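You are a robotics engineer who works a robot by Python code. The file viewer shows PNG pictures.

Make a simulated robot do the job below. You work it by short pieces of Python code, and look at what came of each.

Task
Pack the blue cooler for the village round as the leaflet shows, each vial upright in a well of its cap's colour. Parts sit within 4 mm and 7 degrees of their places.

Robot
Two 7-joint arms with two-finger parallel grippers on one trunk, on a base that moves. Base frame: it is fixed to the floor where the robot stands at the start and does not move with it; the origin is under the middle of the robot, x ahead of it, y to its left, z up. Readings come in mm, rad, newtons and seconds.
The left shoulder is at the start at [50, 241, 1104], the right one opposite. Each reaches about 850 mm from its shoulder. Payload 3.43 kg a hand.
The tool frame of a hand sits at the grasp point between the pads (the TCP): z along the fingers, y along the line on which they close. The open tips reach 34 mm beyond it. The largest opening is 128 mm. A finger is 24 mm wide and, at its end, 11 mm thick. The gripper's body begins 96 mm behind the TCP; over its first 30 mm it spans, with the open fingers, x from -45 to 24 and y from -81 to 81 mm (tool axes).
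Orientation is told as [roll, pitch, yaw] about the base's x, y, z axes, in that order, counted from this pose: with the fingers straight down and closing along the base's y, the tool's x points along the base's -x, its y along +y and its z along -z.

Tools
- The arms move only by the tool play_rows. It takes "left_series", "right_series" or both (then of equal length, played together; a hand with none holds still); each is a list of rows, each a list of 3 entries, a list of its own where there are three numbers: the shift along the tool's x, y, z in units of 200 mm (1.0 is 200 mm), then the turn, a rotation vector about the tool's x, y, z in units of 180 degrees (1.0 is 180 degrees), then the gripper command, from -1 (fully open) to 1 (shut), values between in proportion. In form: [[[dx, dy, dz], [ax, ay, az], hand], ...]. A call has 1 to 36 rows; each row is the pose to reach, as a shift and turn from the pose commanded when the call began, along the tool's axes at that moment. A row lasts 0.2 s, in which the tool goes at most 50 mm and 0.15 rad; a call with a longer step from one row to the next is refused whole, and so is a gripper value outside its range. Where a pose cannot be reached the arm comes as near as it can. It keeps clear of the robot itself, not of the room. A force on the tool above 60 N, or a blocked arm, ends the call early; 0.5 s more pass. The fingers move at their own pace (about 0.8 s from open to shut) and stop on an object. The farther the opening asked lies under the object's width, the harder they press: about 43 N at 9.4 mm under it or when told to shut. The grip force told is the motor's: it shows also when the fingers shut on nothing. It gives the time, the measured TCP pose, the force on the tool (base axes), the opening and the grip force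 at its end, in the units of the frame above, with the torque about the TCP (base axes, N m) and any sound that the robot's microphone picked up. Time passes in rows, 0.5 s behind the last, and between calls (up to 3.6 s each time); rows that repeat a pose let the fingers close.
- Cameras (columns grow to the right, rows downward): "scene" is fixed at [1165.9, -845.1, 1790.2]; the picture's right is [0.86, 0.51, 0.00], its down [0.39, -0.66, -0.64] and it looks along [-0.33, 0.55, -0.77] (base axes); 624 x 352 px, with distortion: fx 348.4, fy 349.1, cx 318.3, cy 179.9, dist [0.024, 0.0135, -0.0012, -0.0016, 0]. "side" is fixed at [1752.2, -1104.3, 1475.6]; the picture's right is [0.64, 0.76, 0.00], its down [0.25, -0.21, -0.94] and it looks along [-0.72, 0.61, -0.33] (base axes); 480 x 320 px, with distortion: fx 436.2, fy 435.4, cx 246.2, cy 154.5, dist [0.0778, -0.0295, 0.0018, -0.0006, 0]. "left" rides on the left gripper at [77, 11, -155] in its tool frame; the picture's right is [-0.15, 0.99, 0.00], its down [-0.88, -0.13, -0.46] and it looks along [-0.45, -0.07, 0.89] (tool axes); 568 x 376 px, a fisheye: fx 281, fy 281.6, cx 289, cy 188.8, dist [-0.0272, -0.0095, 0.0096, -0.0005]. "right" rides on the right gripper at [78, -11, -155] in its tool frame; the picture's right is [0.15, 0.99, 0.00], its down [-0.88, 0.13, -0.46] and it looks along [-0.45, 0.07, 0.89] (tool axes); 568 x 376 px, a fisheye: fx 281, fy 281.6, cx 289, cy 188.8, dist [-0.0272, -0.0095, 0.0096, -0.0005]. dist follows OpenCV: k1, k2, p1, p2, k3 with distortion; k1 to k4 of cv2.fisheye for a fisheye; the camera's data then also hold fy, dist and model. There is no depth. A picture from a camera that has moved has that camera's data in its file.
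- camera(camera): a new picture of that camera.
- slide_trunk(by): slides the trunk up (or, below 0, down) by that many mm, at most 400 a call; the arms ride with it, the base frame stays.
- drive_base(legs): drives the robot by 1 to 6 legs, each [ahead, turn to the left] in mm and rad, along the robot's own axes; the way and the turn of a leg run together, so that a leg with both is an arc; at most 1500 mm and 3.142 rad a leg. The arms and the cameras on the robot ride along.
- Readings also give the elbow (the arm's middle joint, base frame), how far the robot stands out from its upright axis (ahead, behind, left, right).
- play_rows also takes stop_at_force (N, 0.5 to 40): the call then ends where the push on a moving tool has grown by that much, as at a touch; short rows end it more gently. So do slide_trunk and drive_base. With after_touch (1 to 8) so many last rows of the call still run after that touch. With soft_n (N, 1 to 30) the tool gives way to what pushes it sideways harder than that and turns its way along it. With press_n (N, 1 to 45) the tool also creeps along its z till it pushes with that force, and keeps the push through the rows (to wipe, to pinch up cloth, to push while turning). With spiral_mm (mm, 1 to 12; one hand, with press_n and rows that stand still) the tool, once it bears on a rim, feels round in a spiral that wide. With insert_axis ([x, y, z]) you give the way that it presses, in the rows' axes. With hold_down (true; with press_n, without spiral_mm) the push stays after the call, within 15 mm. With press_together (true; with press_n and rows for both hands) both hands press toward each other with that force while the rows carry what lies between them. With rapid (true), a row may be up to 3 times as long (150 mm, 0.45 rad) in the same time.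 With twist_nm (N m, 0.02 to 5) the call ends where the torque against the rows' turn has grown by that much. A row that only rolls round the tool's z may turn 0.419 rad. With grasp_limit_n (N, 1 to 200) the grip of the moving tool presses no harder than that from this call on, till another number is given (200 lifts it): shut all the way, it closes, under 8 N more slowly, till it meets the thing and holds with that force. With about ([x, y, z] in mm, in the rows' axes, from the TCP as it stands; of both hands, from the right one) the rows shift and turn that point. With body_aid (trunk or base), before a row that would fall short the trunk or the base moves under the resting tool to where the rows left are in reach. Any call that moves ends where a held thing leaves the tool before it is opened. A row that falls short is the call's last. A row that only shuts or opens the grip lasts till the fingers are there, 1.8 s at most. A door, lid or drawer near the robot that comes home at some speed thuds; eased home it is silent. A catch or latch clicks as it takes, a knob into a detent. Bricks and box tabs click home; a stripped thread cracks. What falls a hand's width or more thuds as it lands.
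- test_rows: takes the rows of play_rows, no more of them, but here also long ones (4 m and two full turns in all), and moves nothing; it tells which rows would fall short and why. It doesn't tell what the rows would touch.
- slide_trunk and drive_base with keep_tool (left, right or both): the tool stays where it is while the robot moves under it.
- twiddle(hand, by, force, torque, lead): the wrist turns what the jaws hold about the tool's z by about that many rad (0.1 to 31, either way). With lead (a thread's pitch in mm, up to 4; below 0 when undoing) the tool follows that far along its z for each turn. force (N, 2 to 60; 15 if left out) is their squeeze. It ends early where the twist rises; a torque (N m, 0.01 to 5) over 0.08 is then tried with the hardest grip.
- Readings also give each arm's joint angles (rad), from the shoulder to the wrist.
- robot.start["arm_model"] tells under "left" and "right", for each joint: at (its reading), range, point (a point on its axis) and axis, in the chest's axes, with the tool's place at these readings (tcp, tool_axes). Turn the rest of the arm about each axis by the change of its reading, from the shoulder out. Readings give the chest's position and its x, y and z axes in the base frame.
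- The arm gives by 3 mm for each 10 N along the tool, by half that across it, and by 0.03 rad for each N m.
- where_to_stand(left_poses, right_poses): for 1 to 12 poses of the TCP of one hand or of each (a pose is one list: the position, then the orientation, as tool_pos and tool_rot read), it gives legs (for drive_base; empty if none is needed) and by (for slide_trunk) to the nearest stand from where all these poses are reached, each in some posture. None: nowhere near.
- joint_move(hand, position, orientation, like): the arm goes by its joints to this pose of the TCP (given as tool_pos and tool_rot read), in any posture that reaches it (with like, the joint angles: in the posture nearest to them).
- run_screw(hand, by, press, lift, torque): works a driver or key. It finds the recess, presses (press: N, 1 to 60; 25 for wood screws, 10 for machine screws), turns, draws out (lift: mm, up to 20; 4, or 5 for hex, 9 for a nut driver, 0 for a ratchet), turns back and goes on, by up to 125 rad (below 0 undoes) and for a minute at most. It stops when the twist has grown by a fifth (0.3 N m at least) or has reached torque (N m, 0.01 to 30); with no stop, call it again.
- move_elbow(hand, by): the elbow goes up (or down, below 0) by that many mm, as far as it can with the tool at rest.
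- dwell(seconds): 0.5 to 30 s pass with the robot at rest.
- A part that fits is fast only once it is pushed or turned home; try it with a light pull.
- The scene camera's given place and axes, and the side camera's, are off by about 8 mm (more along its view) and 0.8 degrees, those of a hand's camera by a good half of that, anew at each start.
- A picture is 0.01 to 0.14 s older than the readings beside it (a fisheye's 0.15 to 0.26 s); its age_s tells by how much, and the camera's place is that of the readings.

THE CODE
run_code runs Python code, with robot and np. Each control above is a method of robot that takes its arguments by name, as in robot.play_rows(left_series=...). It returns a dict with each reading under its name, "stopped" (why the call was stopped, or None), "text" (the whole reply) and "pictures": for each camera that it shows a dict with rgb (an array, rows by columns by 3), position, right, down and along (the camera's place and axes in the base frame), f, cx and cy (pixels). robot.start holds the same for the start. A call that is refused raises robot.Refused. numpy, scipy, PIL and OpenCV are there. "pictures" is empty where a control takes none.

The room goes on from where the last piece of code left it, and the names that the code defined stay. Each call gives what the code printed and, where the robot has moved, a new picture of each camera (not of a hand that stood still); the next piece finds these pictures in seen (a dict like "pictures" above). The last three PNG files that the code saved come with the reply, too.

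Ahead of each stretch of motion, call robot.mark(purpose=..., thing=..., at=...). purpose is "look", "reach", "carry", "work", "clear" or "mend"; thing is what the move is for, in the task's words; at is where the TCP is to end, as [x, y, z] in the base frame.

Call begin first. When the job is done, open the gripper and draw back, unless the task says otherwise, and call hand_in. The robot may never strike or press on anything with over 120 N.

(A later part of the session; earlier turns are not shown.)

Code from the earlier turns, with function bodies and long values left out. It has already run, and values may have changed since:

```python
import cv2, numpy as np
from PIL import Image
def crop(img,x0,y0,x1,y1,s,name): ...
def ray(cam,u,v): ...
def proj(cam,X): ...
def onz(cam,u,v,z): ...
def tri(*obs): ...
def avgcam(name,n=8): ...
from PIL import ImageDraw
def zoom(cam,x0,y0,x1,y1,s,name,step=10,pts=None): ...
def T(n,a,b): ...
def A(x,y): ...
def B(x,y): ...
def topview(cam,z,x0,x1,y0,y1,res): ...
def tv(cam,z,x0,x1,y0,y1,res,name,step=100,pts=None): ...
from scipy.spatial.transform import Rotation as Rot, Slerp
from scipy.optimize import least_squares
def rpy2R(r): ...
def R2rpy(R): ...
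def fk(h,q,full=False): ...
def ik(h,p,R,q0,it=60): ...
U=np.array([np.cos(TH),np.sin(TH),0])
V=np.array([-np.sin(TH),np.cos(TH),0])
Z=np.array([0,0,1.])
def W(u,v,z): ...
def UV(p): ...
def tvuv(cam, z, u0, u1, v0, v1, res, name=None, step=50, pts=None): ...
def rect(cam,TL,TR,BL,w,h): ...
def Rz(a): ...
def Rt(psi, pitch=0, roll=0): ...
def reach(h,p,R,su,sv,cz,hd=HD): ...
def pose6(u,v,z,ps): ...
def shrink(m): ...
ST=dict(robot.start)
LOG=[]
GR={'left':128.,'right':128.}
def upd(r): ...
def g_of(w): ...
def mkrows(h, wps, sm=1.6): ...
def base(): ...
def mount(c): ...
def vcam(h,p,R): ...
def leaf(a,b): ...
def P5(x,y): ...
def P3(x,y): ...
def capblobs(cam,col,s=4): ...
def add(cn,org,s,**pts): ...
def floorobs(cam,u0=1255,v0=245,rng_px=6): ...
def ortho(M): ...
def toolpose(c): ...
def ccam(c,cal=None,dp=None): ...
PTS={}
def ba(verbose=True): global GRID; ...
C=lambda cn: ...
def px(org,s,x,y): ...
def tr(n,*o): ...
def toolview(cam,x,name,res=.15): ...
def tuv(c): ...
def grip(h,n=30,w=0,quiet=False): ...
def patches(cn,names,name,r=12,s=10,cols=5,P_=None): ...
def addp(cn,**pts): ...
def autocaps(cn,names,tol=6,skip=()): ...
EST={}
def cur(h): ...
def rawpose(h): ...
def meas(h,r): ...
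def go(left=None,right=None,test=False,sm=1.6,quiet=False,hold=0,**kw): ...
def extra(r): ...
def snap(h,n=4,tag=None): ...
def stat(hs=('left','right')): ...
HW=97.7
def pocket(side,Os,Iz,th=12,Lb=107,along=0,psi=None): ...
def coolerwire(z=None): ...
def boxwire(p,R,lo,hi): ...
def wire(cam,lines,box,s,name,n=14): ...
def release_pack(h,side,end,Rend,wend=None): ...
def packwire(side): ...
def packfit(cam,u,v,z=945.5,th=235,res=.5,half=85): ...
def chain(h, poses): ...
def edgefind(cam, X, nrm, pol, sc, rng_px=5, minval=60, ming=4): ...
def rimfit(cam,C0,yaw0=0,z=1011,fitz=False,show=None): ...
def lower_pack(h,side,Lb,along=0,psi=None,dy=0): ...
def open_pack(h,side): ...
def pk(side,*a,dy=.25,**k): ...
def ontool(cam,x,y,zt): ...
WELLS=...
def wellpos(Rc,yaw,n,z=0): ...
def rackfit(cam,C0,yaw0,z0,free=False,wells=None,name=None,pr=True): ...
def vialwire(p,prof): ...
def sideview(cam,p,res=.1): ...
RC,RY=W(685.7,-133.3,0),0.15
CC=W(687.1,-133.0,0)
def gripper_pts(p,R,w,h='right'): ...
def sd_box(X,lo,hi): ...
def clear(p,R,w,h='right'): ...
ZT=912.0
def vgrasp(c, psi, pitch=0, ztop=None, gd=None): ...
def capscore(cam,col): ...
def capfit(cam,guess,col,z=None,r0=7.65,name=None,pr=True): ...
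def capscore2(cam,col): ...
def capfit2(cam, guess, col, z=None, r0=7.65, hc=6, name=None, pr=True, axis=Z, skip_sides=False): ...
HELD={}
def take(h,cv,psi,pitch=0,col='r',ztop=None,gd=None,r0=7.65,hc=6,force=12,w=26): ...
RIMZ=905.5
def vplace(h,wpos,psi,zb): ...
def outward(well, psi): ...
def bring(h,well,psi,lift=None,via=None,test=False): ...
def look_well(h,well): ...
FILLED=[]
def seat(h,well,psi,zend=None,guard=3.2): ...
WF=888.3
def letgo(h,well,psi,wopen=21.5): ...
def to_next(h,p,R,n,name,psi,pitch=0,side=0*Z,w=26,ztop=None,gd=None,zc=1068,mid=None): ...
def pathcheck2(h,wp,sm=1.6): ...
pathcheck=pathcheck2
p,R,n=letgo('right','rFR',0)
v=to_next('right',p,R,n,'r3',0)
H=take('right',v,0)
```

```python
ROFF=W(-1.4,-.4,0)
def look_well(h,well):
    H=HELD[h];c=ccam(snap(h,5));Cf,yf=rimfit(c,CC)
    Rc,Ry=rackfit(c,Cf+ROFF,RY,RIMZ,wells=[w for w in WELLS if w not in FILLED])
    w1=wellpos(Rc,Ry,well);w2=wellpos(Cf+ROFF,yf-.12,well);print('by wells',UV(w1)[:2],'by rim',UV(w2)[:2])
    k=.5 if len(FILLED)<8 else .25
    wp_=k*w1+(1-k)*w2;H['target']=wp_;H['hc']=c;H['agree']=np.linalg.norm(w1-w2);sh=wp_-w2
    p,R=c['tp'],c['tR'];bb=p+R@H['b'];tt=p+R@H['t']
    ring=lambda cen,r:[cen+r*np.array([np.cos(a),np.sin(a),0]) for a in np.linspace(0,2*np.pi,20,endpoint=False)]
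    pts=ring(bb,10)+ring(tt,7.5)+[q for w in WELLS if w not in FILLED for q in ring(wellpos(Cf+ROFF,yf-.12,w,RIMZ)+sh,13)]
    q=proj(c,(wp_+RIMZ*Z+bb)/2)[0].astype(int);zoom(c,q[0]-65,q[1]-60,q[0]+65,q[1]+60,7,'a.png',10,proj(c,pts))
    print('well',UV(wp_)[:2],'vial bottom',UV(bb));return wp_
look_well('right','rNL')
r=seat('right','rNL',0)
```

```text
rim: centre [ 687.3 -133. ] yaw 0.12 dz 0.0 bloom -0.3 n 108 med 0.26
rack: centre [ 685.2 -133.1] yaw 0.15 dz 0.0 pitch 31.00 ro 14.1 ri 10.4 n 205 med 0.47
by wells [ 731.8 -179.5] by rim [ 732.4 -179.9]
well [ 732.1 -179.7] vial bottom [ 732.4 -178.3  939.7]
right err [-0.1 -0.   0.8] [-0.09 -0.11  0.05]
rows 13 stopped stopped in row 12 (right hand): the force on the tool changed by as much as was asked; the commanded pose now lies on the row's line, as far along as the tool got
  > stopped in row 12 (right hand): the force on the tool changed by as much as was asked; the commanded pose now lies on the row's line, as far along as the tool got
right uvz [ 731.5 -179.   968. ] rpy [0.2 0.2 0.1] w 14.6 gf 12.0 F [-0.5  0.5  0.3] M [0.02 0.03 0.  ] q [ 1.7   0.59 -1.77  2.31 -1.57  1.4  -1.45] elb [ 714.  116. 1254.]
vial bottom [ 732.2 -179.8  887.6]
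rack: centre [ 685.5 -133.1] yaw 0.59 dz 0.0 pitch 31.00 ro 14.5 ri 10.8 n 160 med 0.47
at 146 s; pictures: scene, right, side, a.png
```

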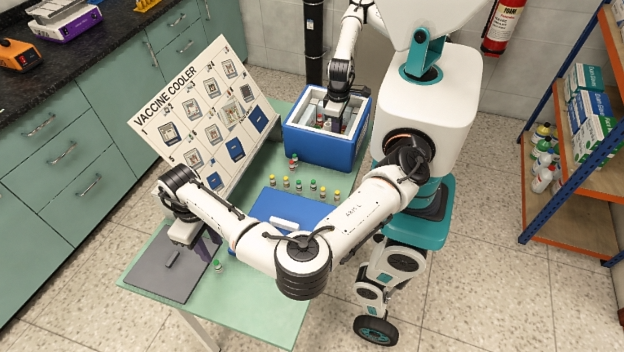

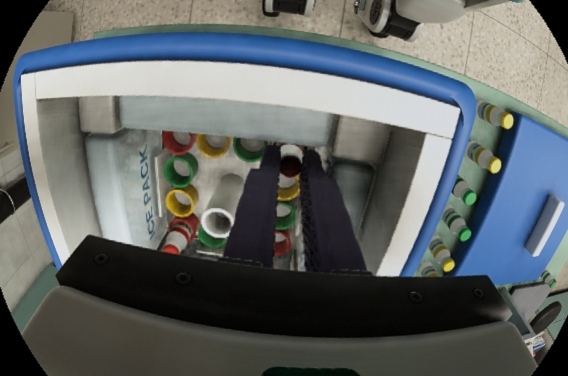

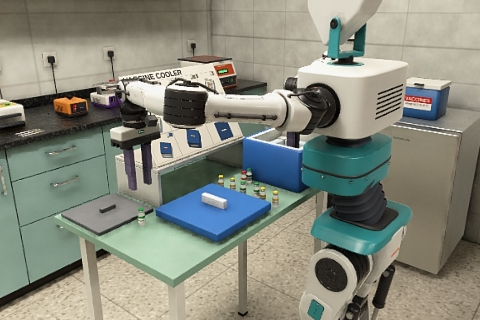

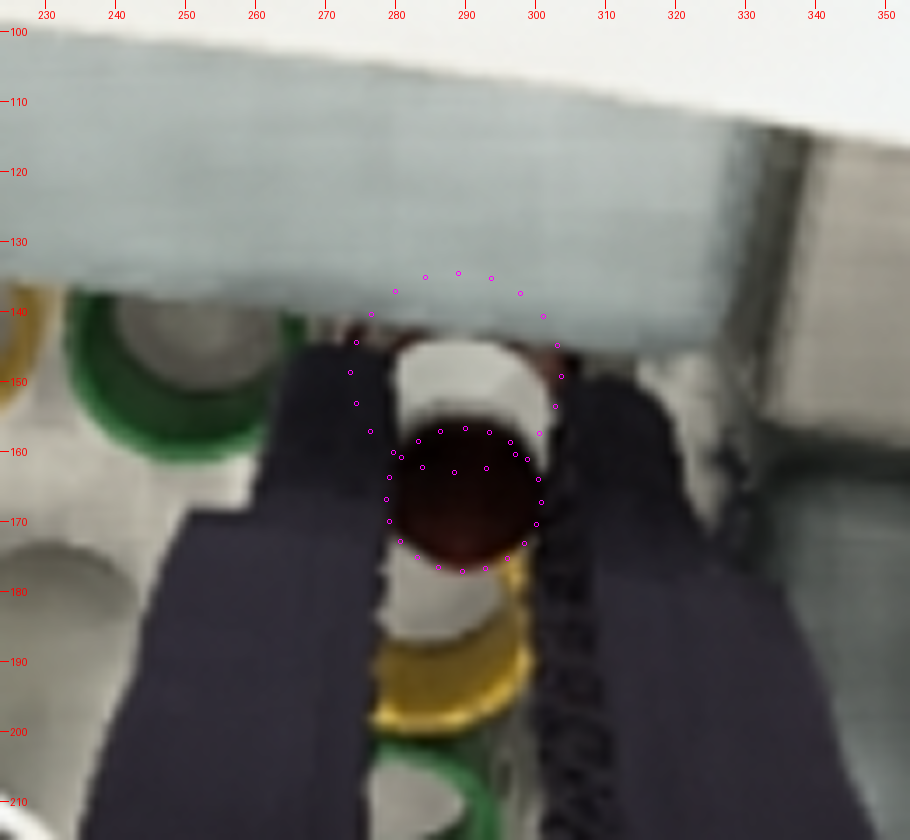

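```python
WF=888.0
p,R,n=letgo('right','rNL',0)
v=to_next('right',p,R,n,'r2',-90)
```

```text
right uvz [ 731.5 -177.5  968. ] rpy [0.1 0.2 0.1] w 21.5 gf 0.2 F [-0.2  1.2 -0.6] M [0.01 0.02 0.  ] q [ 1.7   0.6  -1.77  2.31 -1.57  1.4  -1.45] elb [ 716.  122. 1254.]
clear {'body': (51, 'leaf', 19), 'cam': (95, 'cooler', 0), 'wrist': (110, 'leaf', 19), 'fing': (22, 'cooler', 6)}
test rows 20 every row is in reach
right err [ 2.4  0.4 -0.6] [-0.11 -0.06  0.36]
rows 20 stopped None
right uvz [ 619.3 -310.8  974.9] rpy [ -0.1   0.1 -89.6] w 26.5 gf 0.0 F [ 0.2 -0.4 -0.2] M [-0.01 -0.01  0.  ] q [ 1.8   0.1  -1.86  1.61 -1.35  1.3  -0.14] elb [ 679.  -25. 1289.]
cap [ 617.3 -312.   912. ] r 7.73 n 48 med 0.25 off guess [ 0.4 -0.8]
cap2 [ 617.3 -310.9  912. ] r 7.30 n 48 med 0.03 off guess [-0.1  1.1]
at 151 s; pictures: scene, right, side, b.png
```

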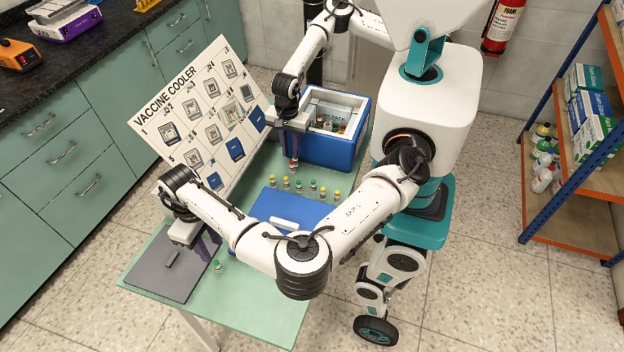

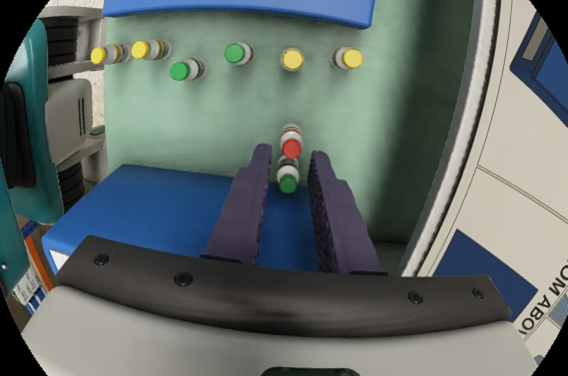

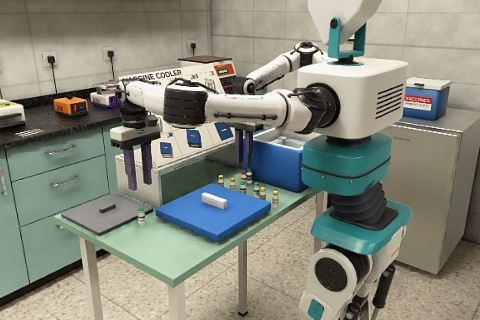

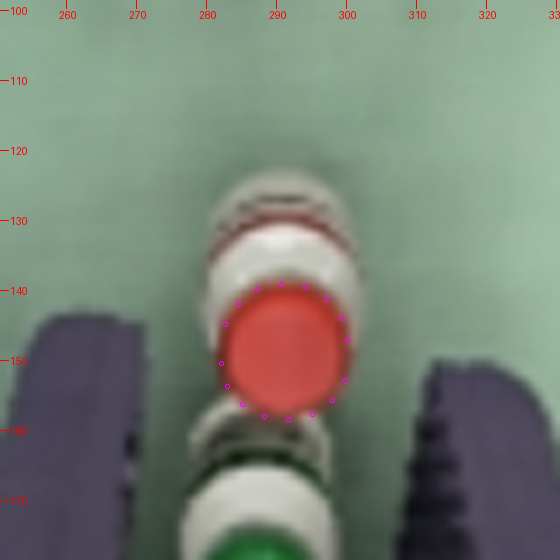

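```python
YO={'right':.55,'left':0.}
def take(h,cv,psi,pitch=0,col='r',ztop=None,gd=None,r0=7.65,hc=6,force=12,w=26):
    ztop=ZT if ztop is None else ztop
    pg,Rg=vgrasp(cv,psi,pitch,ztop,gd);pg=pg-YO[h]*Rg[:,1]
    go(**{h:[(pg+14*Z,Rg,w,16),(pg,Rg,w,10)]},sm=1.2)
    grip(h,force)
    c=ccam(snap(h,4));c2=capfit2(c,cv,col,ztop,r0,hc,name='c.png')
    p,R=c['tp'],c['tR'];b=R.T@(c2*np.array([1,1,0])+857.5*Z-p);t=R.T@(c2-p)
    print('in hand: top',t.round(1),'bottom',b.round(1))
    HELD[h]=dict(b=b,t=t,R=R,psi=psi,col=col,c=c);return HELD[h]
def okgrip(h): return 13<ST[h+'_grip_width']<17 and np.abs(HELD[h]['t'][1])<1.8
H=take('right',v,-90)
if okgrip('right') and abs(H['b'][0])<2.5: bring('right','rNR',-90,lift=20*U)
```

```text
right err [-1.9 -0.2  2. ] [-0.11  0.11 -0.1 ]
rows 5 stopped None
right uvz [ 615.9 -311.1  939.5] rpy [  0.1   0.1 -90.1] w 26.5 gf 0.0 F [-0.3  0.3  0.2] M [-0.    0.03  0.05] q [ 1.74  0.08 -1.91  1.6  -1.41  1.24 -0.12] elb [ 673.  -30. 1272.]
right uvz [ 615.9 -311.1  939.5] rpy [  0.1   0.1 -90.1] w 14.5 gf 10.9 F [-0.3 -1.  -0.2] M [ 0.01 -0.01 -0.03] q [ 1.73  0.08 -1.91  1.6  -1.41  1.24 -0.12] elb [ 673.  -30. 1272.]
cap2 [ 614.9 -310.1  912. ] r 7.21 n 48 med 0.25 off guess [-2.4  0.8]
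in hand: top [-1.1  1.  27.5] bottom [-1.2  0.9 82. ]
clear {'body': (31, 'cooler', 0), 'cam': (111, 'leaf', 0), 'wrist': (93, 'cooler', 0), 'fing': (41, 'cooler', 0)}
test rows 15 every row is in reach
right err [ 0.8  0.1 -0.1] [ 0.11 -0.11 -0.06]
rows 15 stopped None
right uvz [ 732.   -87.7 1022. ] rpy [  0.1   0.1 -90.1] w 14.5 gf 10.9 F [0.3 0.3 0. ] M [-0.01 -0.01  0.  ] q [ 1.93  0.96 -1.81  2.42 -1.39  1.46 -0.16] elb [ 801.  206. 1292.]
rim: centre [ 687.7 -134. ] yaw 0.19 dz -0.0 bloom -0.2 n 97 med 0.17
rack: centre [ 685.  -132.8] yaw 0.21 dz -0.0 pitch 31.00 ro 13.9 ri 10.8 n 286 med 0.51
by wells [731.3 -86.2] by rim [732.8 -87.9]
well [732. -87.] vial bottom [731.1 -86.6 940. ]
at 157 s; pictures: scene, right, side, c.png, a.png
```

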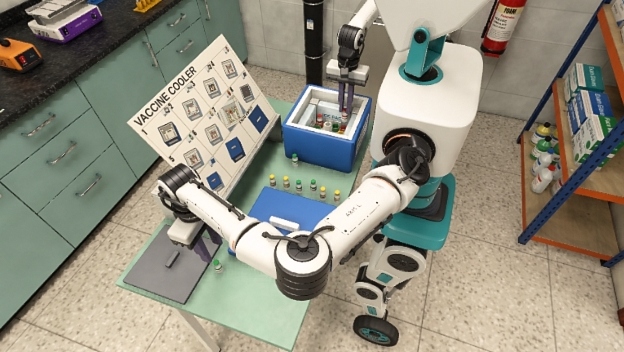

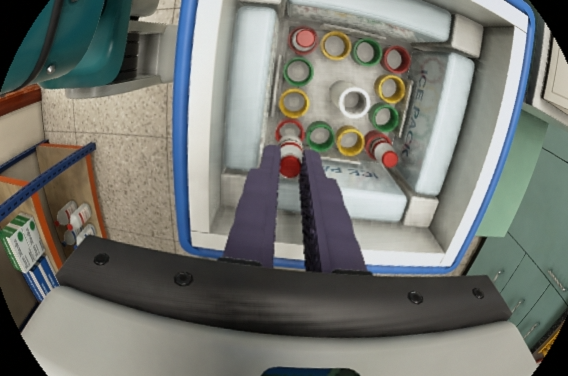

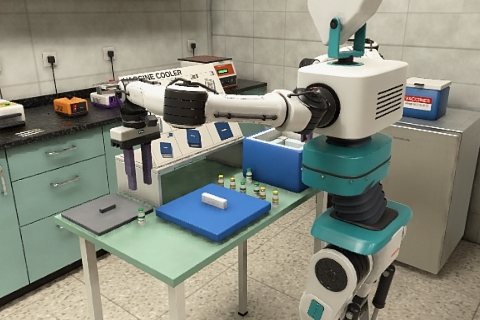

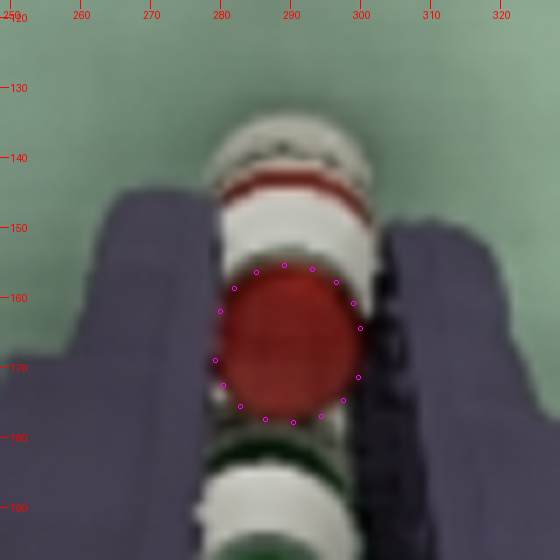

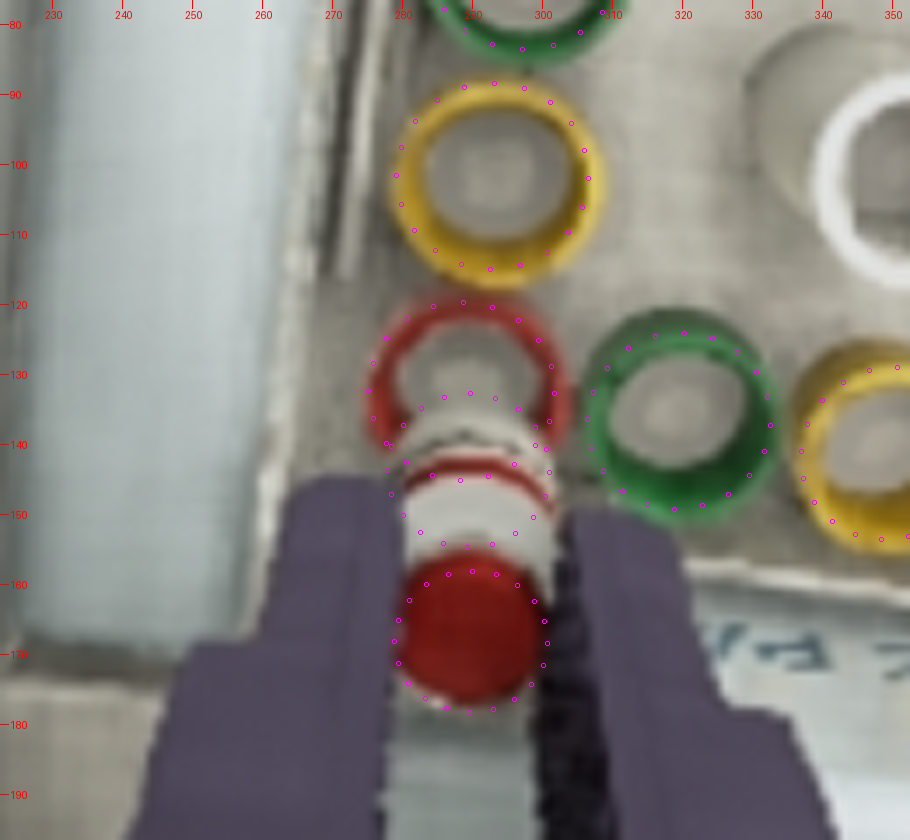

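```python
def rimfit2(cam,C0,yaw0=.2,z=1011):
    sc=cam['rgb'][...,0].astype(np.float32);x=np.array([0,0,yaw0,0,-.2]);L=[];N=[];PL_=[]
    for n,t in[(U,V),(-U,V),(V,U),(-V,U)]:
        for h,pol in[(HW,1),(HW+15.3,-1)]:
            for s in np.linspace(-h+6,h-6,40):L.append(h*n+s*t);N.append(n);PL_.append(pol)
    L=np.array(L);N=np.array(N);PL_=np.array(PL_)[:,None]
    model=lambda x:C0+x[0]*U+x[1]*V+(L-x[4]*N*PL_)@Rz(np.radians(x[2])).T+(z+x[3])*Z
    for it in range(4):
        q,n,ok=edgefind(cam,model(x),N,PL_,sc,6 if it==0 else 3,45)
        s=least_squares(lambda x:np.r_[((proj(cam,model(x))-q)*n).sum(1)[ok]/.4,x[3]/1.5,(x[4]+.2)/.3],x,loss='soft_l1' if it<2 else 'cauchy');x=s.x
    print('rim2: centre',UV(C0+x[0]*U+x[1]*V)[:2],'yaw %.2f dz %.1f n %d'%(x[2],x[3],ok.sum()))
    return C0+x[0]*U+x[1]*V,x[2],x[3]
def look_well(h,well):
    H=HELD[h];s_=snap(h,5);c=ccam(s_);Cf,yf,dz=rimfit2(c,CC)
    dz=float(np.clip(dz,-2.5,2.5))*.7;p,R=cur(h);EST[h]=(p-dz*Z,R);s_['tp2']=EST[h][0];c=ccam(s_)
    Rc,Ry=rackfit(c,Cf+ROFF,RY,RIMZ,wells=[w for w in WELLS if w not in FILLED])
    w1=wellpos(Rc,Ry,well);w2=wellpos(Cf+ROFF,yf-.12,well);print('by wells',UV(w1)[:2],'by rim',UV(w2)[:2])
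    k=.7 if len(FILLED)<8 else .4
    wp_=k*w1+(1-k)*w2;H['target']=wp_;H['hc']=c;H['agree']=np.linalg.norm(w1-w2);sh=wp_-w2
    p,R=c['tp'],c['tR'];bb=p+R@H['b'];tt=p+R@H['t']
    ring=lambda cen,r:[cen+r*np.array([np.cos(a),np.sin(a),0]) for a in np.linspace(0,2*np.pi,20,endpoint=False)]
    pts=ring(bb,10)+ring(tt,7.5)+[q for w in WELLS if w not in FILLED for q in ring(wellpos(Cf+ROFF,yf-.12,w,RIMZ)+sh,13)]
    q=proj(c,(wp_+RIMZ*Z+bb)/2)[0].astype(int);zoom(c,q[0]-65,q[1]-60,q[0]+65,q[1]+60,7,'a.png',10,proj(c,pts))
    print('well',UV(wp_)[:2],'vial bottom',UV(bb));return wp_
H['b']=np.array([0.,.6,80.7]);H['t']=np.array([0.1,.6,26.2])
look_well('right','rNR')
for c_ in LOG[-14:]:
    if c_['name']=='right' and abs(UV(c_['tp'])[1]+133)<60:print(UV(c_['tp2']),end=' ');rimfit2(ccam(c_),CC)
```

```text
rim2: centre [ 686.1 -132.7] yaw 0.12 dz -1.7 n 199
rack: centre [ 685.2 -132.7] yaw 0.33 dz -0.0 pitch 31.00 ro 13.3 ri 10.4 n 272 med 0.29
by wells [731.4 -85.9] by rim [731.2 -86.6]
well [731.3 -86.1] vial bottom [731.4 -87.8 942.5]
[ 680.3 -150.4 1064.6] rim2: centre [ 687. -133.] yaw 0.36 dz 1.1 n 241
[ 639.2  -88.4 1020.4] rim2: centre [ 687.1 -133. ] yaw 0.28 dz 0.5 n 196
[636.8 -86.4 968.9] rim2: centre [ 689.1 -132.5] yaw 0.15 dz 0.5 n 92
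[ 731.8 -177.5 1020. ] rim2: centre [ 687.3 -133. ] yaw 0.14 dz 0.4 n 173
[ 731.8 -177.5 1020. ] rim2: centre [ 687.3 -133. ] yaw 0.14 dz 0.4 n 173
[ 731.5 -179.   968. ] rim2: centre [ 687.1 -133.3] yaw 0.17 dz -0.2 n 155
[ 732.   -87.7 1022. ] rim2: centre [ 686.1 -132.7] yaw 0.13 dz -1.7 n 198
[ 732.   -87.7 1023.2] rim2: centre [ 686.1 -132.7] yaw 0.12 dz -0.5 n 199
at 157 s; pictures: a.png
```

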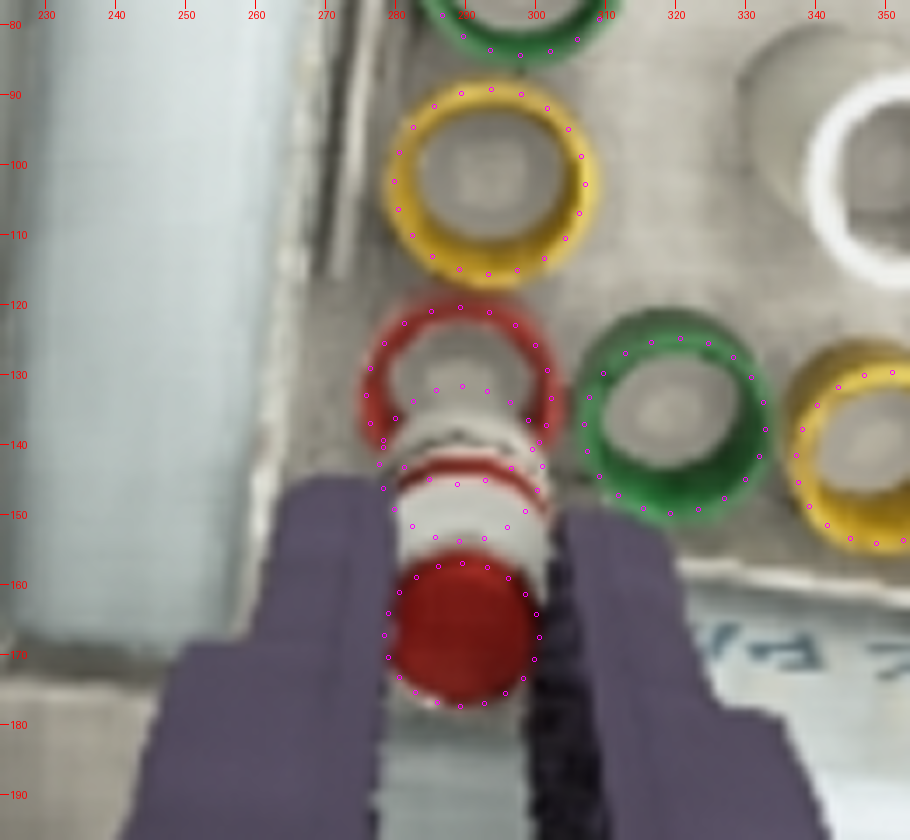

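```python
def go(left=None,right=None,test=False,sm=1.6,quiet=False,hold=0,**kw):
    rows={};ws={};tg={};ln={}
    for h,w in(('left',left),('right',right)):
        if w is not None:
            rows[h],ws[h]=mkrows(h,w,sm);p0,R0_=cur(h);l=rows[h][-1]
            tg[h]=(p0+R0_@np.array(l[0])*200,R0_@Rot.from_rotvec(np.array(l[1])*np.pi).as_matrix());ln[h]=np.linalg.norm(l[0])*200+np.linalg.norm(l[1])*600
    n=max(len(x) for x in rows.values())+hold
    for h in rows:rows[h]+= [rows[h][-1]]*(n-len(rows[h]))
    a={h+'_series':rows[h] for h in rows}
    if test:
        r=robot.test_rows(**a);print('test rows',n,r['text']);return r
    r=upd(robot.play_rows(**a,**kw));GR.update(ws)
    for h in rows:
        p,R=meas(h,r);e=p-tg[h][0];ea=Rot.from_matrix(R@tg[h][1].T).as_rotvec();k=.2 if ln[h]<80 else .55
        if r['stopped'] is None and np.linalg.norm(e)<3.3 and np.linalg.norm(ea)<.012:
            EST[h]=(tg[h][0]+k*e,Rot.from_rotvec(min(k+.1,.5)*ea).as_matrix()@tg[h][1])
        else:EST[h]=(p,R)
        if not quiet:print(h,'err',UV(e),np.degrees(UV(ea*1000)/1000).round(2))
    if not quiet:
        print('rows',n,'stopped' if r['stopped'] else 'done');extra(r);stat(list(rows))
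    return r
r=seat('right','rNR',-90)
```

```text
right err [ 1.3 -0.4  2.1] [-0.   -0.06  0.  ]
rows 13 stopped
  > stopped in row 11 (right hand): the force on the tool changed by as much as was asked; the commanded pose now lies on the row's line, as far along as the tool got
right uvz [733.4 -86.3 969.3] rpy [  0.1   0.1 -90.1] w 14.5 gf 11.3 F [0.1 0.2 0.5] M [-0.02 -0.05  0.01] q [ 1.83  0.95 -1.92  2.43 -1.58  1.37 -0.13] elb [ 790.  201. 1267.]
vial bottom [732.7 -86.5 888.6]
rack: centre [ 685.8 -132.8] yaw 0.36 dz 0.0 pitch 31.00 ro 14.8 ri 10.6 n 237 med 0.26
at 160 s; pictures: scene, right, side, a.png
```

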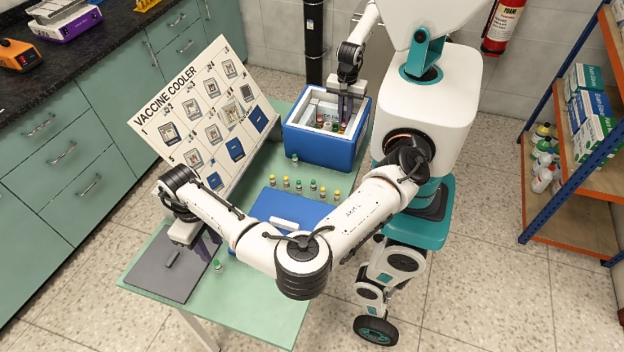

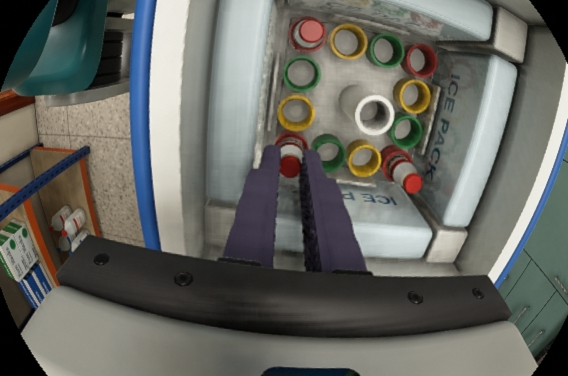

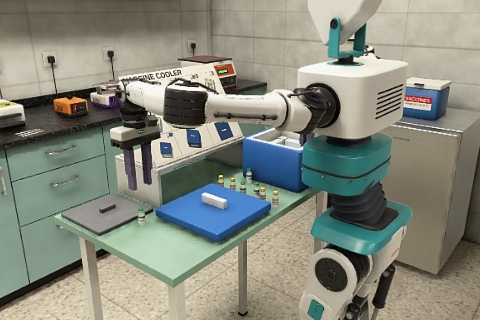

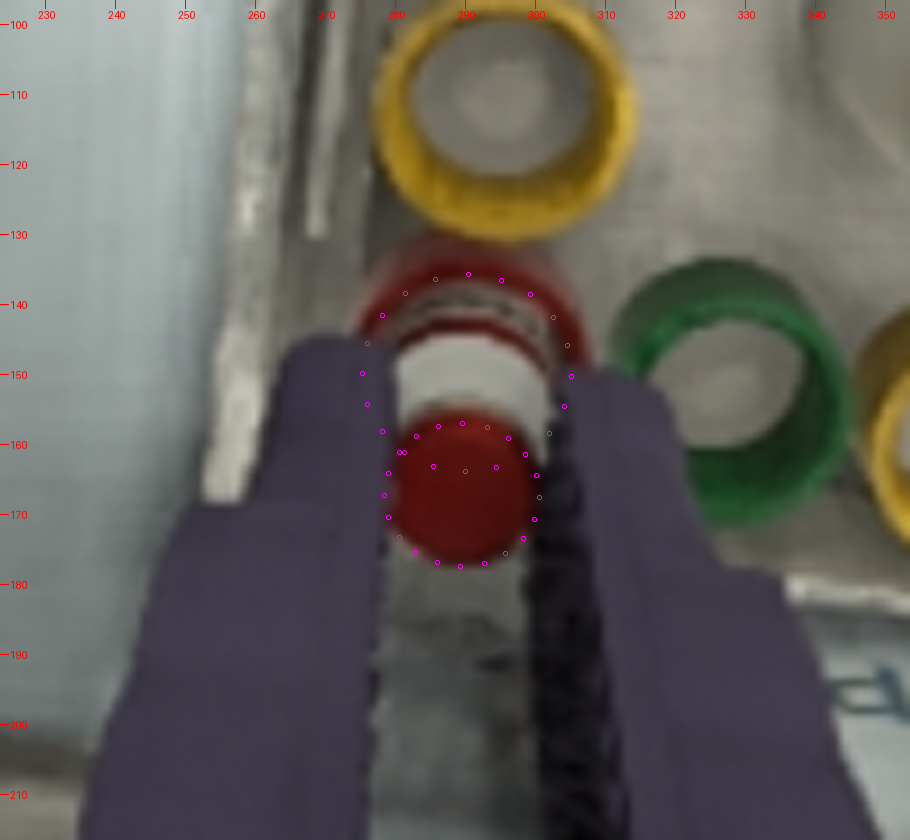

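```python
PTS['r4']=W(486.3,-149.6,911)
p,R,n=letgo('right','rNR',-90)
pg,Rg=vgrasp(PTS['r4'],-72,-26)
up=p-4*n;up[2]=1068
ph=pg+34*Z+8*V
wp=[(p+16*Z,R,None,12),(p+48*Z-n,R,None,30),(up,R,25,44),(pg+135*Z+42*V,Rg,25,44),(ph,Rg,25,30)]
pathcheck(h:='right',wp);r=go(right=wp,test=True)
print(clear(pg,Rg,25))
```

```text
right uvz [731.3 -86.1 969.3] rpy [  0.1   0.1 -90.1] w 21.4 gf 0.1 F [ 0.2  0.1 -0.8] M [0.   0.01 0.01] q [ 1.83  0.95 -1.92  2.42 -1.58  1.37 -0.13] elb [ 790.  201. 1267.]
clear {'body': (37, 'cooler', 14), 'cam': (39, 'leaf', 14), 'wrist': (64, 'leaf', 14), 'fing': (18, 'shelf', 14)}
test rows 15 every row is in reach
{'body': {'leaf': 70, 'shelf': 52, 'cooler': 19}, 'cam': {'leaf': 20, 'shelf': 98, 'cooler': 81}, 'wrist': {'leaf': 60, 'shelf': 118, 'cooler': 82}, 'fing': {'leaf': 69, 'shelf': 10, 'cooler': 50}}
at 161 s; pictures: scene, right, side
```

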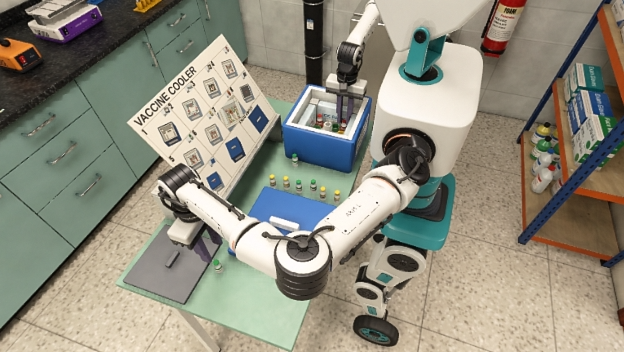

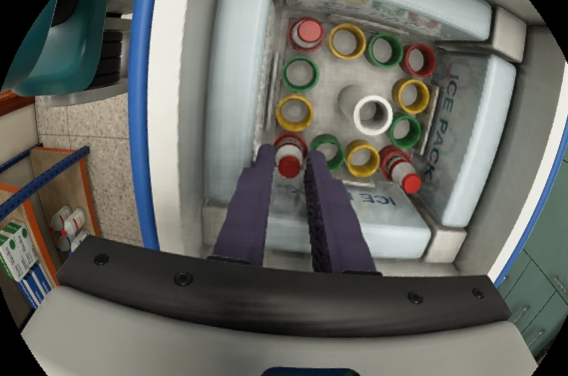

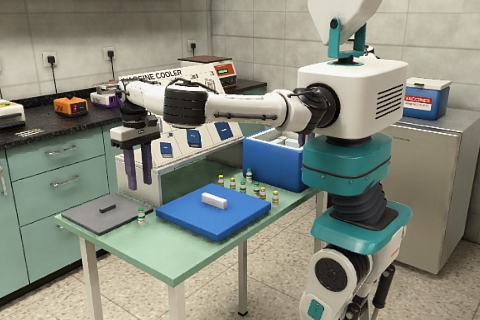

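```python
robot.mark(purpose='reach',thing='red vial behind the leaflet stand',at=list(map(float,pg)))
go(right=wp);c=ccam(snap('right',4))
v=capfit(c,PTS['r4'],'r');v=capfit2(c,v,'r',name='b.png')
```

```text
right err [-0.8  0.4  0.9] [ 0.37  0.12 -0.11]
rows 15 done
right uvz [ 482.  -129.5  969.1] rpy [ -0.   25.8 -72.1] w 24.5 gf 0.0 F [-0.2 -0.5  0.8] M [-0.01 -0.02  0.  ] q [ 1.54  0.58 -1.66  1.17 -1.11  1.35 -1.37] elb [ 711.  111. 1213.]
cap [ 485.2 -148.7  912. ] r 7.64 n 48 med 0.24 off guess [-1.1  0.9]
cap2 [ 485.2 -149.   912. ] r 7.67 n 48 med 0.01 off guess [-0.  -0.3]
at 165 s; pictures: scene, right, side, b.png
```

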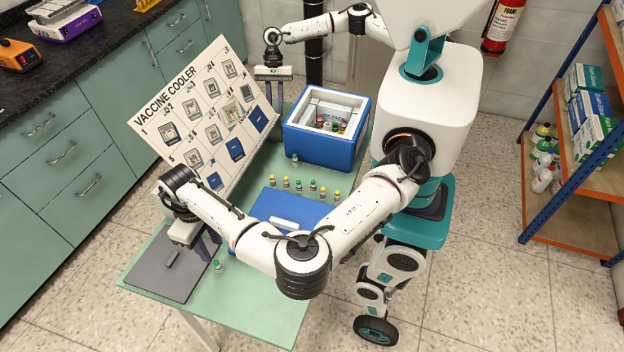

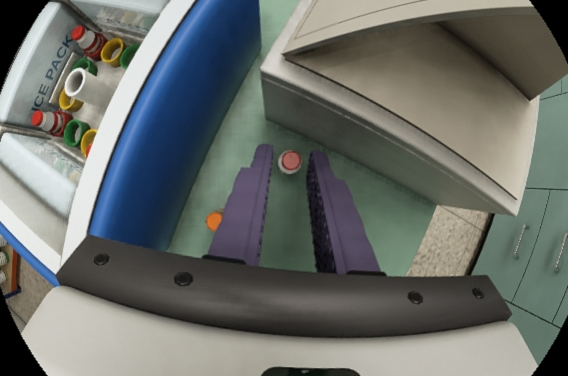

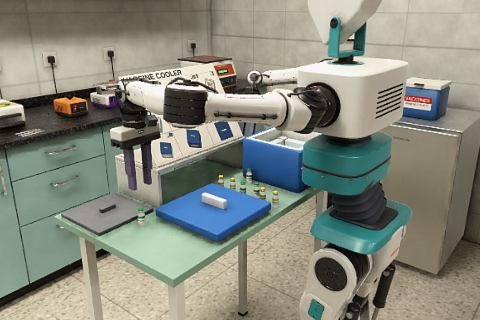

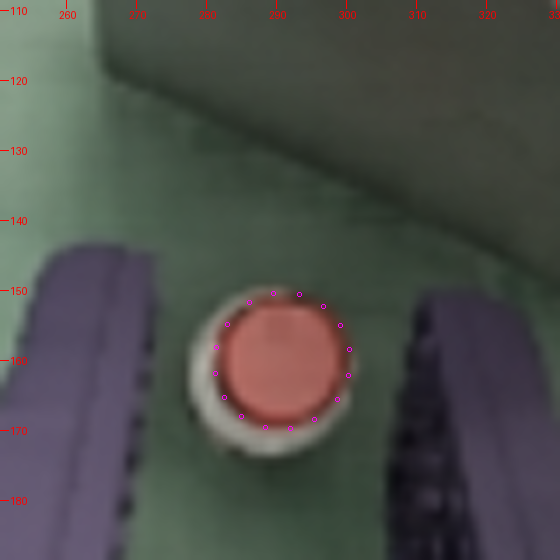

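```python
def finger_pts(p,R,w):
    def box(lo,hi,n):return np.stack(np.meshgrid(*[np.linspace(a,b,k) for a,b,k in zip(lo,hi,n)],indexing='ij'),-1).reshape(-1,3)
    return np.vstack([box((-12,a*w/2,-10),(12,a*(w/2+11),34),(7,2,12)) for a in(1,-1)]+[box((-12,a*w/2,-96),(12,a*(w/2+17),-10),(13,2,30)) for a in(1,-1)])@R.T+p
def packclear(p,R,w):
    X=finger_pts(p,R,w);Y=np.stack([X@U,X@V,X@Z],1)
    bs=[((560,-260,880),(619,-10,974)),((755.5,-260,880),(810,-10,974)),((560,-260,880),(810,-200.7,974)),((560,-66,880),(810,-10,974)),
        ((560,-260,880),(589.5,-10,1012)),((785,-260,880),(810,-10,1012)),((560,-260,880),(810,-230.7,1012)),((560,-35.3,880),(810,-10,1012))]
    return min(sd_box(Y,*b).min() for b in bs)
w0=wellpos(RC,RY,'rFL')
for xo in(0,4):
  pg,Rg=vgrasp(v,-72,-26);pg=pg-xo*Rg[:,0]*np.array([1,1,0])/np.cos(np.radians(26))-xo*.49*Z;b=Rg.T@(v*np.array([1,1,0])+857.5*Z-pg)
  for tl in(0,2,3):
    s=''
    for ps in(-80,-90,-100,-105,-110,-115,-120):
        R=Rot.from_rotvec(V*np.radians(tl)).as_matrix()@Rz(np.radians(ps+72))@Rg;p=w0+WF*Z-R@b-U*np.radians(tl)*8
        s+=' %d:%.1f/%.1f'%(ps,packclear(p,R,14.6),packclear(p+1.5*U,R,21.5))
    print(xo,tl,s)
```

```text
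0 0  -80:-5.2/-5.2 -90:-4.0/-5.2 -100:-0.4/-1.9 -105:-0.8/-2.6 -110:-1.4/-3.1 -115:-1.8/-3.5 -120:-2.1/-3.6
0 2  -80:-4.2/-4.1 -90:-1.4/-3.4 -100:1.5/-0.3 -105:0.8/-1.1 -110:0.2/-1.6 -115:-0.3/-1.9 -120:-0.6/-2.1
0 3  -80:-3.8/-3.6 -90:-0.1/-2.1 -100:2.3/0.4 -105:1.6/-0.3 -110:0.9/-0.8 -115:0.5/-1.1 -120:0.2/-1.5
4 0  -80:-7.1/-7.1 -90:-4.0/-5.9 -100:-0.3/-1.9 -105:0.3/-1.6 -110:-0.0/-1.8 -115:-0.2/-1.8 -120:-0.1/-1.6
4 2  -80:-6.1/-6.0 -90:-1.5/-3.4 -100:2.2/0.3 -105:1.7/-0.1 -110:1.5/-0.3 -115:1.3/-0.3 -120:1.3/-0.1
4 3  -80:-5.4/-5.5 -90:-0.2/-2.2 -100:2.9/1.0 -105:2.5/0.7 -110:2.2/0.5 -115:2.1/0.4 -120:2.1/0.6
at 165 s; pictures: none, as the robot has not moved
```

```python
h='right';pg,Rg=vgrasp(v,-72,-26);pg=pg-2*Rg[:,0]*np.array([1,1,0])/np.cos(np.radians(26))-.7*Z-.55*Rg[:,1]
go(right=[(pg+14*Z,Rg,25,14),(pg,Rg,25,10)],sm=1.2);grip(h,12)
c=ccam(snap(h,4));c2=capfit2(c,v,'r',name='c.png');p,R=c['tp'],c['tR'];b=R.T@(c2*np.array([1,1,0])+857.5*Z-p);t=R.T@(c2-p);print(t.round(1),b.round(1))
HELD[h]=H=dict(b=b,t=t,R=Rot.from_rotvec(V*np.radians(2.5)).as_matrix()@Rz(np.radians(-101+72))@R,psi=-101,col='r',c=c)
def outward(well,psi):
    a,b=WELLS[well];y=Rt(round(psi/90)*90)[:,1];w=a*U+b*V
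    return y*np.sign(y@w) if abs(y@w)>1.2 else 0*y
if okgrip(h):
    w0=wellpos(RC,RY,'rFL');ph,Rh=vplace(h,w0+3*U,-101,942);pt,_=vplace(h,w0+8*U+10*V,-101,1032)
    wp=[(p+25*Z+3*V,R,None,22),(p+175*Z+45*V,R,None,40),(pt,Rh,None,44),(ph,Rh,None,28)]
    m=pathcheck(h,wp);r=go(right=wp,test=True);print(packclear(ph,Rh,14.6))
    if 'every row' in r['text'] and m>6:
        robot.mark(purpose='carry',thing='red vial to its well',at=list(map(float,vplace(h,w0,-101,WF)[0])))
        go(right=wp);look_well(h,'rFL')
```

```text
right err [ 0.4 -0.2 -0.9] [-0.25 -0.02 -0.25]
rows 5 done
right uvz [ 481.3 -135.1  933.7] rpy [  0.   26.1 -72.1] w 24.5 gf 0.1 F [ 1.  -0.6  0.5] M [-0.01  0.    0.03] q [ 1.47  0.55 -1.66  1.13 -1.13  1.3  -1.41] elb [ 707.  108. 1196.]
right uvz [ 481.3 -135.1  933.7] rpy [  0.   26.1 -72.1] w 14.7 gf 9.0 F [0.2 0.1 1. ] M [-0.01 -0.02  0.  ] q [ 1.47  0.56 -1.66  1.14 -1.13  1.3  -1.41] elb [ 707.  108. 1196.]
cap2 [ 485.  -149.2  912. ] r 7.68 n 48 med 0.24 off guess [-0.2 -0.3]
[ 3.6  0.9 25.9] [-20.4   0.9  74.9]
clear {'body': (22, 'cooler', 0), 'cam': (24, 'leaf', 0), 'wrist': (62, 'leaf', 0), 'fing': (17, 'shelf', 0)}
test rows 15 every row is in reach
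13.49255157854268
right err [ 1.5 -0.5 -0.6] [0.01 0.04 0.28]
rows 15 done
right uvz [ 650.2 -166.  1017.7] rpy [  2.8  26.5 -99.7] w 14.7 gf 9.4 F [-0.8  0.2 -0.3] M [-0.   -0.01 -0.01] q [ 1.78  0.99 -1.78  2.24 -1.46  1.01 -0.18] elb [ 798.  208. 1258.]
rim2: centre [ 686.6 -132.9] yaw 0.15 dz -0.6 n 171
rack: centre [ 685.6 -133.2] yaw 0.29 dz -0.0 pitch 31.00 ro 14.0 ri 10.6 n 169 med 0.31
by wells [ 639.3 -179.9] by rim [ 638.7 -179.9]
well [ 639.2 -179.9] vial bottom [ 643.2 -180.2  942.1]
at 171 s; pictures: scene, right, side, c.png, a.png
```

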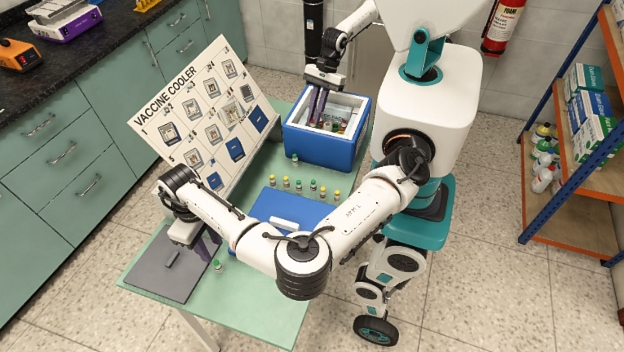

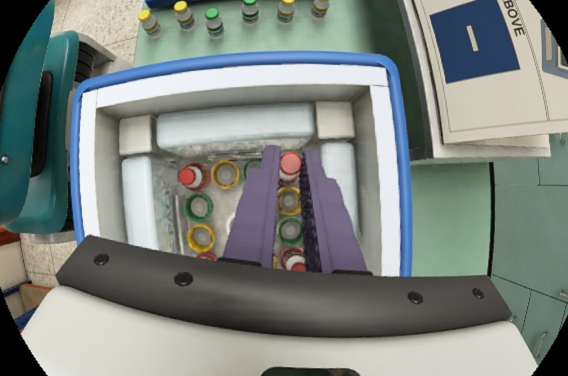

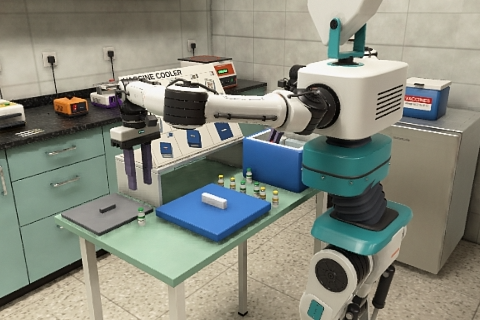

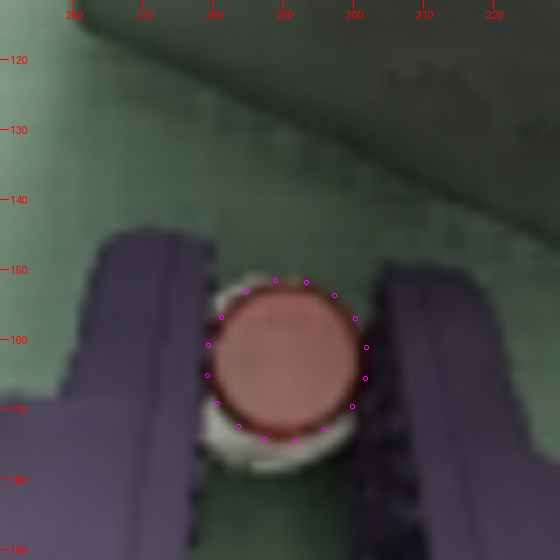

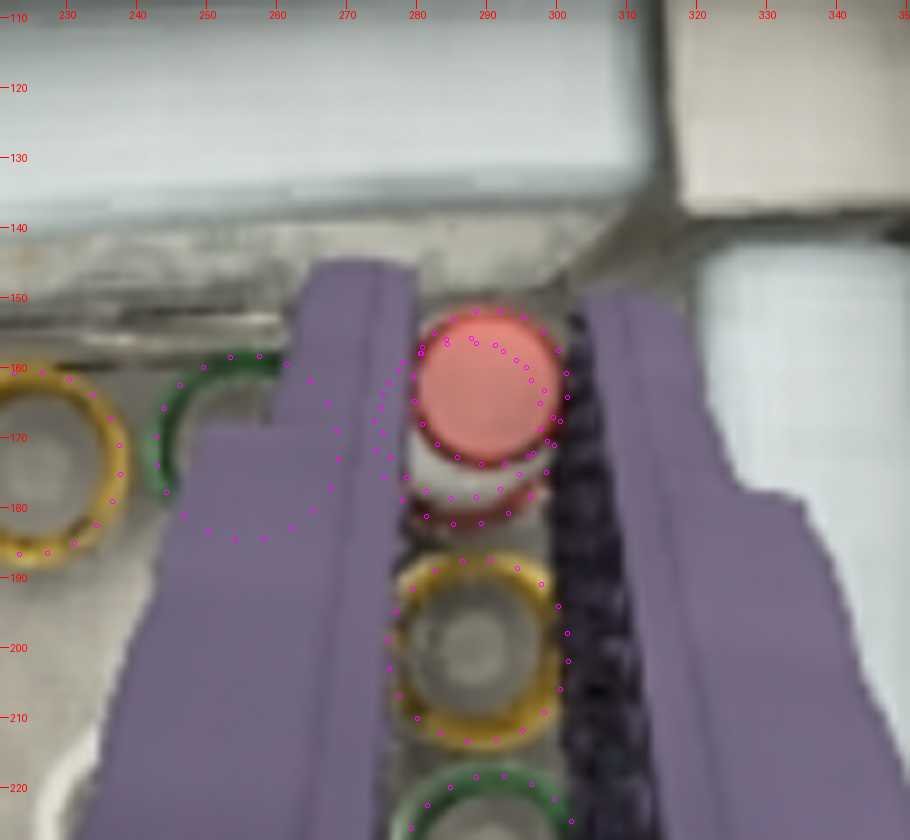

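```python
a=np.hstack([cv2.resize(x['rgb'][142:192,268:312],None,fx=14,fy=14,interpolation=cv2.INTER_CUBIC) for x in(H['c'],H['hc'])])
im=Image.fromarray(a);d=ImageDraw.Draw(im)
for y in range(145,192,5):Y=(y-142+.5)*14;d.line([0,Y,a.shape[1],Y],fill=(0,255,255));d.text((0,Y),str(y),fill=(255,0,0))
im.save('a.png')
for x in(H['c'],H['hc']):print(x['rgb'][170:186,286:290].mean(1).round().astype(int).T)
```

```text
[[141 138 117  90 101 120 116 106 116  70  38  38  39  42  44  48]
 [102  95  71  46  69 102 112 106 119  75  46  48  50  53  56  61]
 [ 94  89  65  40  62  95 103  96 109  65  37  39  40  43  46  50]]
[[196 194 164 121 119 149 166 160 140 130 112  89  82  82  83  86]
 [125 121  93  60  78 130 160 159 137 118  88  55  47  54  65  75]
 [116 113  85  52  70 121 150 150 128 109  80  48  41  48  58  63]]
at 171 s; pictures: a.png
```

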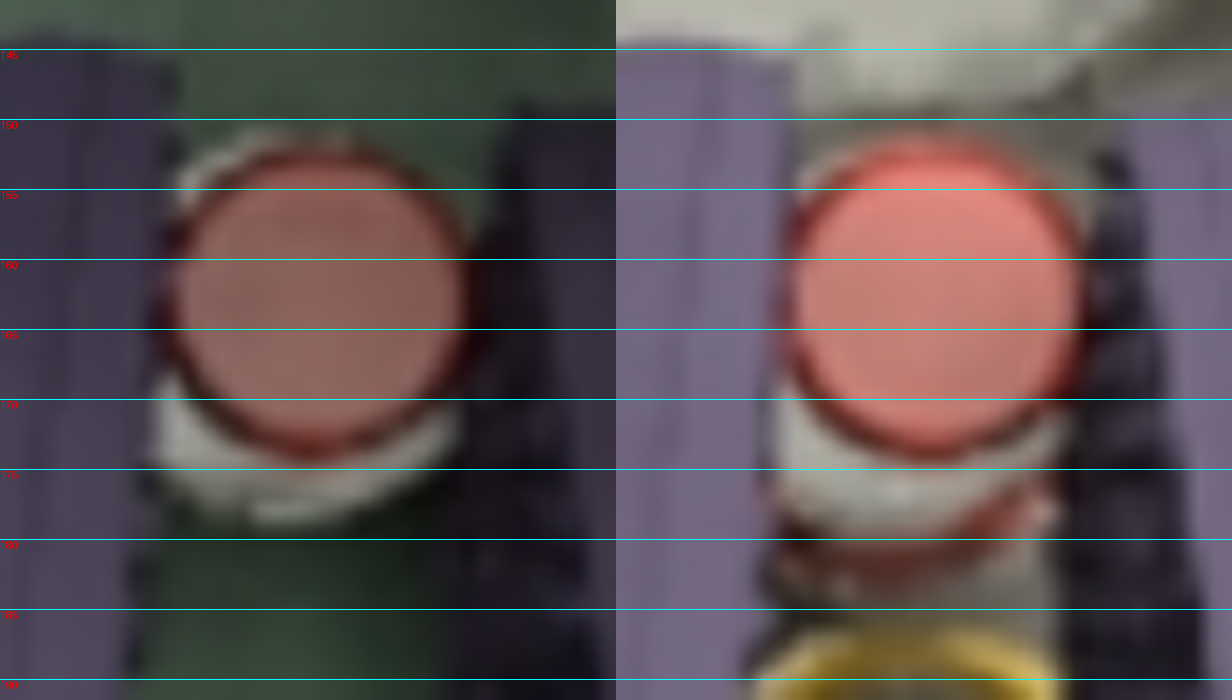

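```python
H['target']=H['target']-.2*U
print([round(packclear(*vplace('right',H['target'],-101,z),14.6),1) for z in(930,915,900,888)])
r=seat('right','rFL',-101)
```

```text
[np.float64(5.4), np.float64(3.0), np.float64(3.0), np.float64(3.0)]
right err [-0.1  0.   2.6] [ 0.01  0.04 -0.3 ]
rows 13 stopped
  > stopped in row 12 (right hand): the force on the tool changed by as much as was asked; the commanded pose now lies on the row's line, as far along as the tool got
right uvz [ 645.9 -165.7  965.1] rpy [   2.8   26.5 -100.1] w 14.6 gf 9.9 F [ 0.5 -0.1  0.5] M [-0.02  0.01 -0.01] q [ 1.66  0.97 -1.86  2.21 -1.62  0.91 -0.17] elb [ 793.  206. 1239.]
vial bottom [ 638.7 -179.8  889.1]
rack: centre [ 685.7 -132.6] yaw 0.47 dz -0.0 pitch 31.00 ro 14.6 ri 10.7 n 121 med 0.27
at 174 s; pictures: scene, right, side, a.png
```

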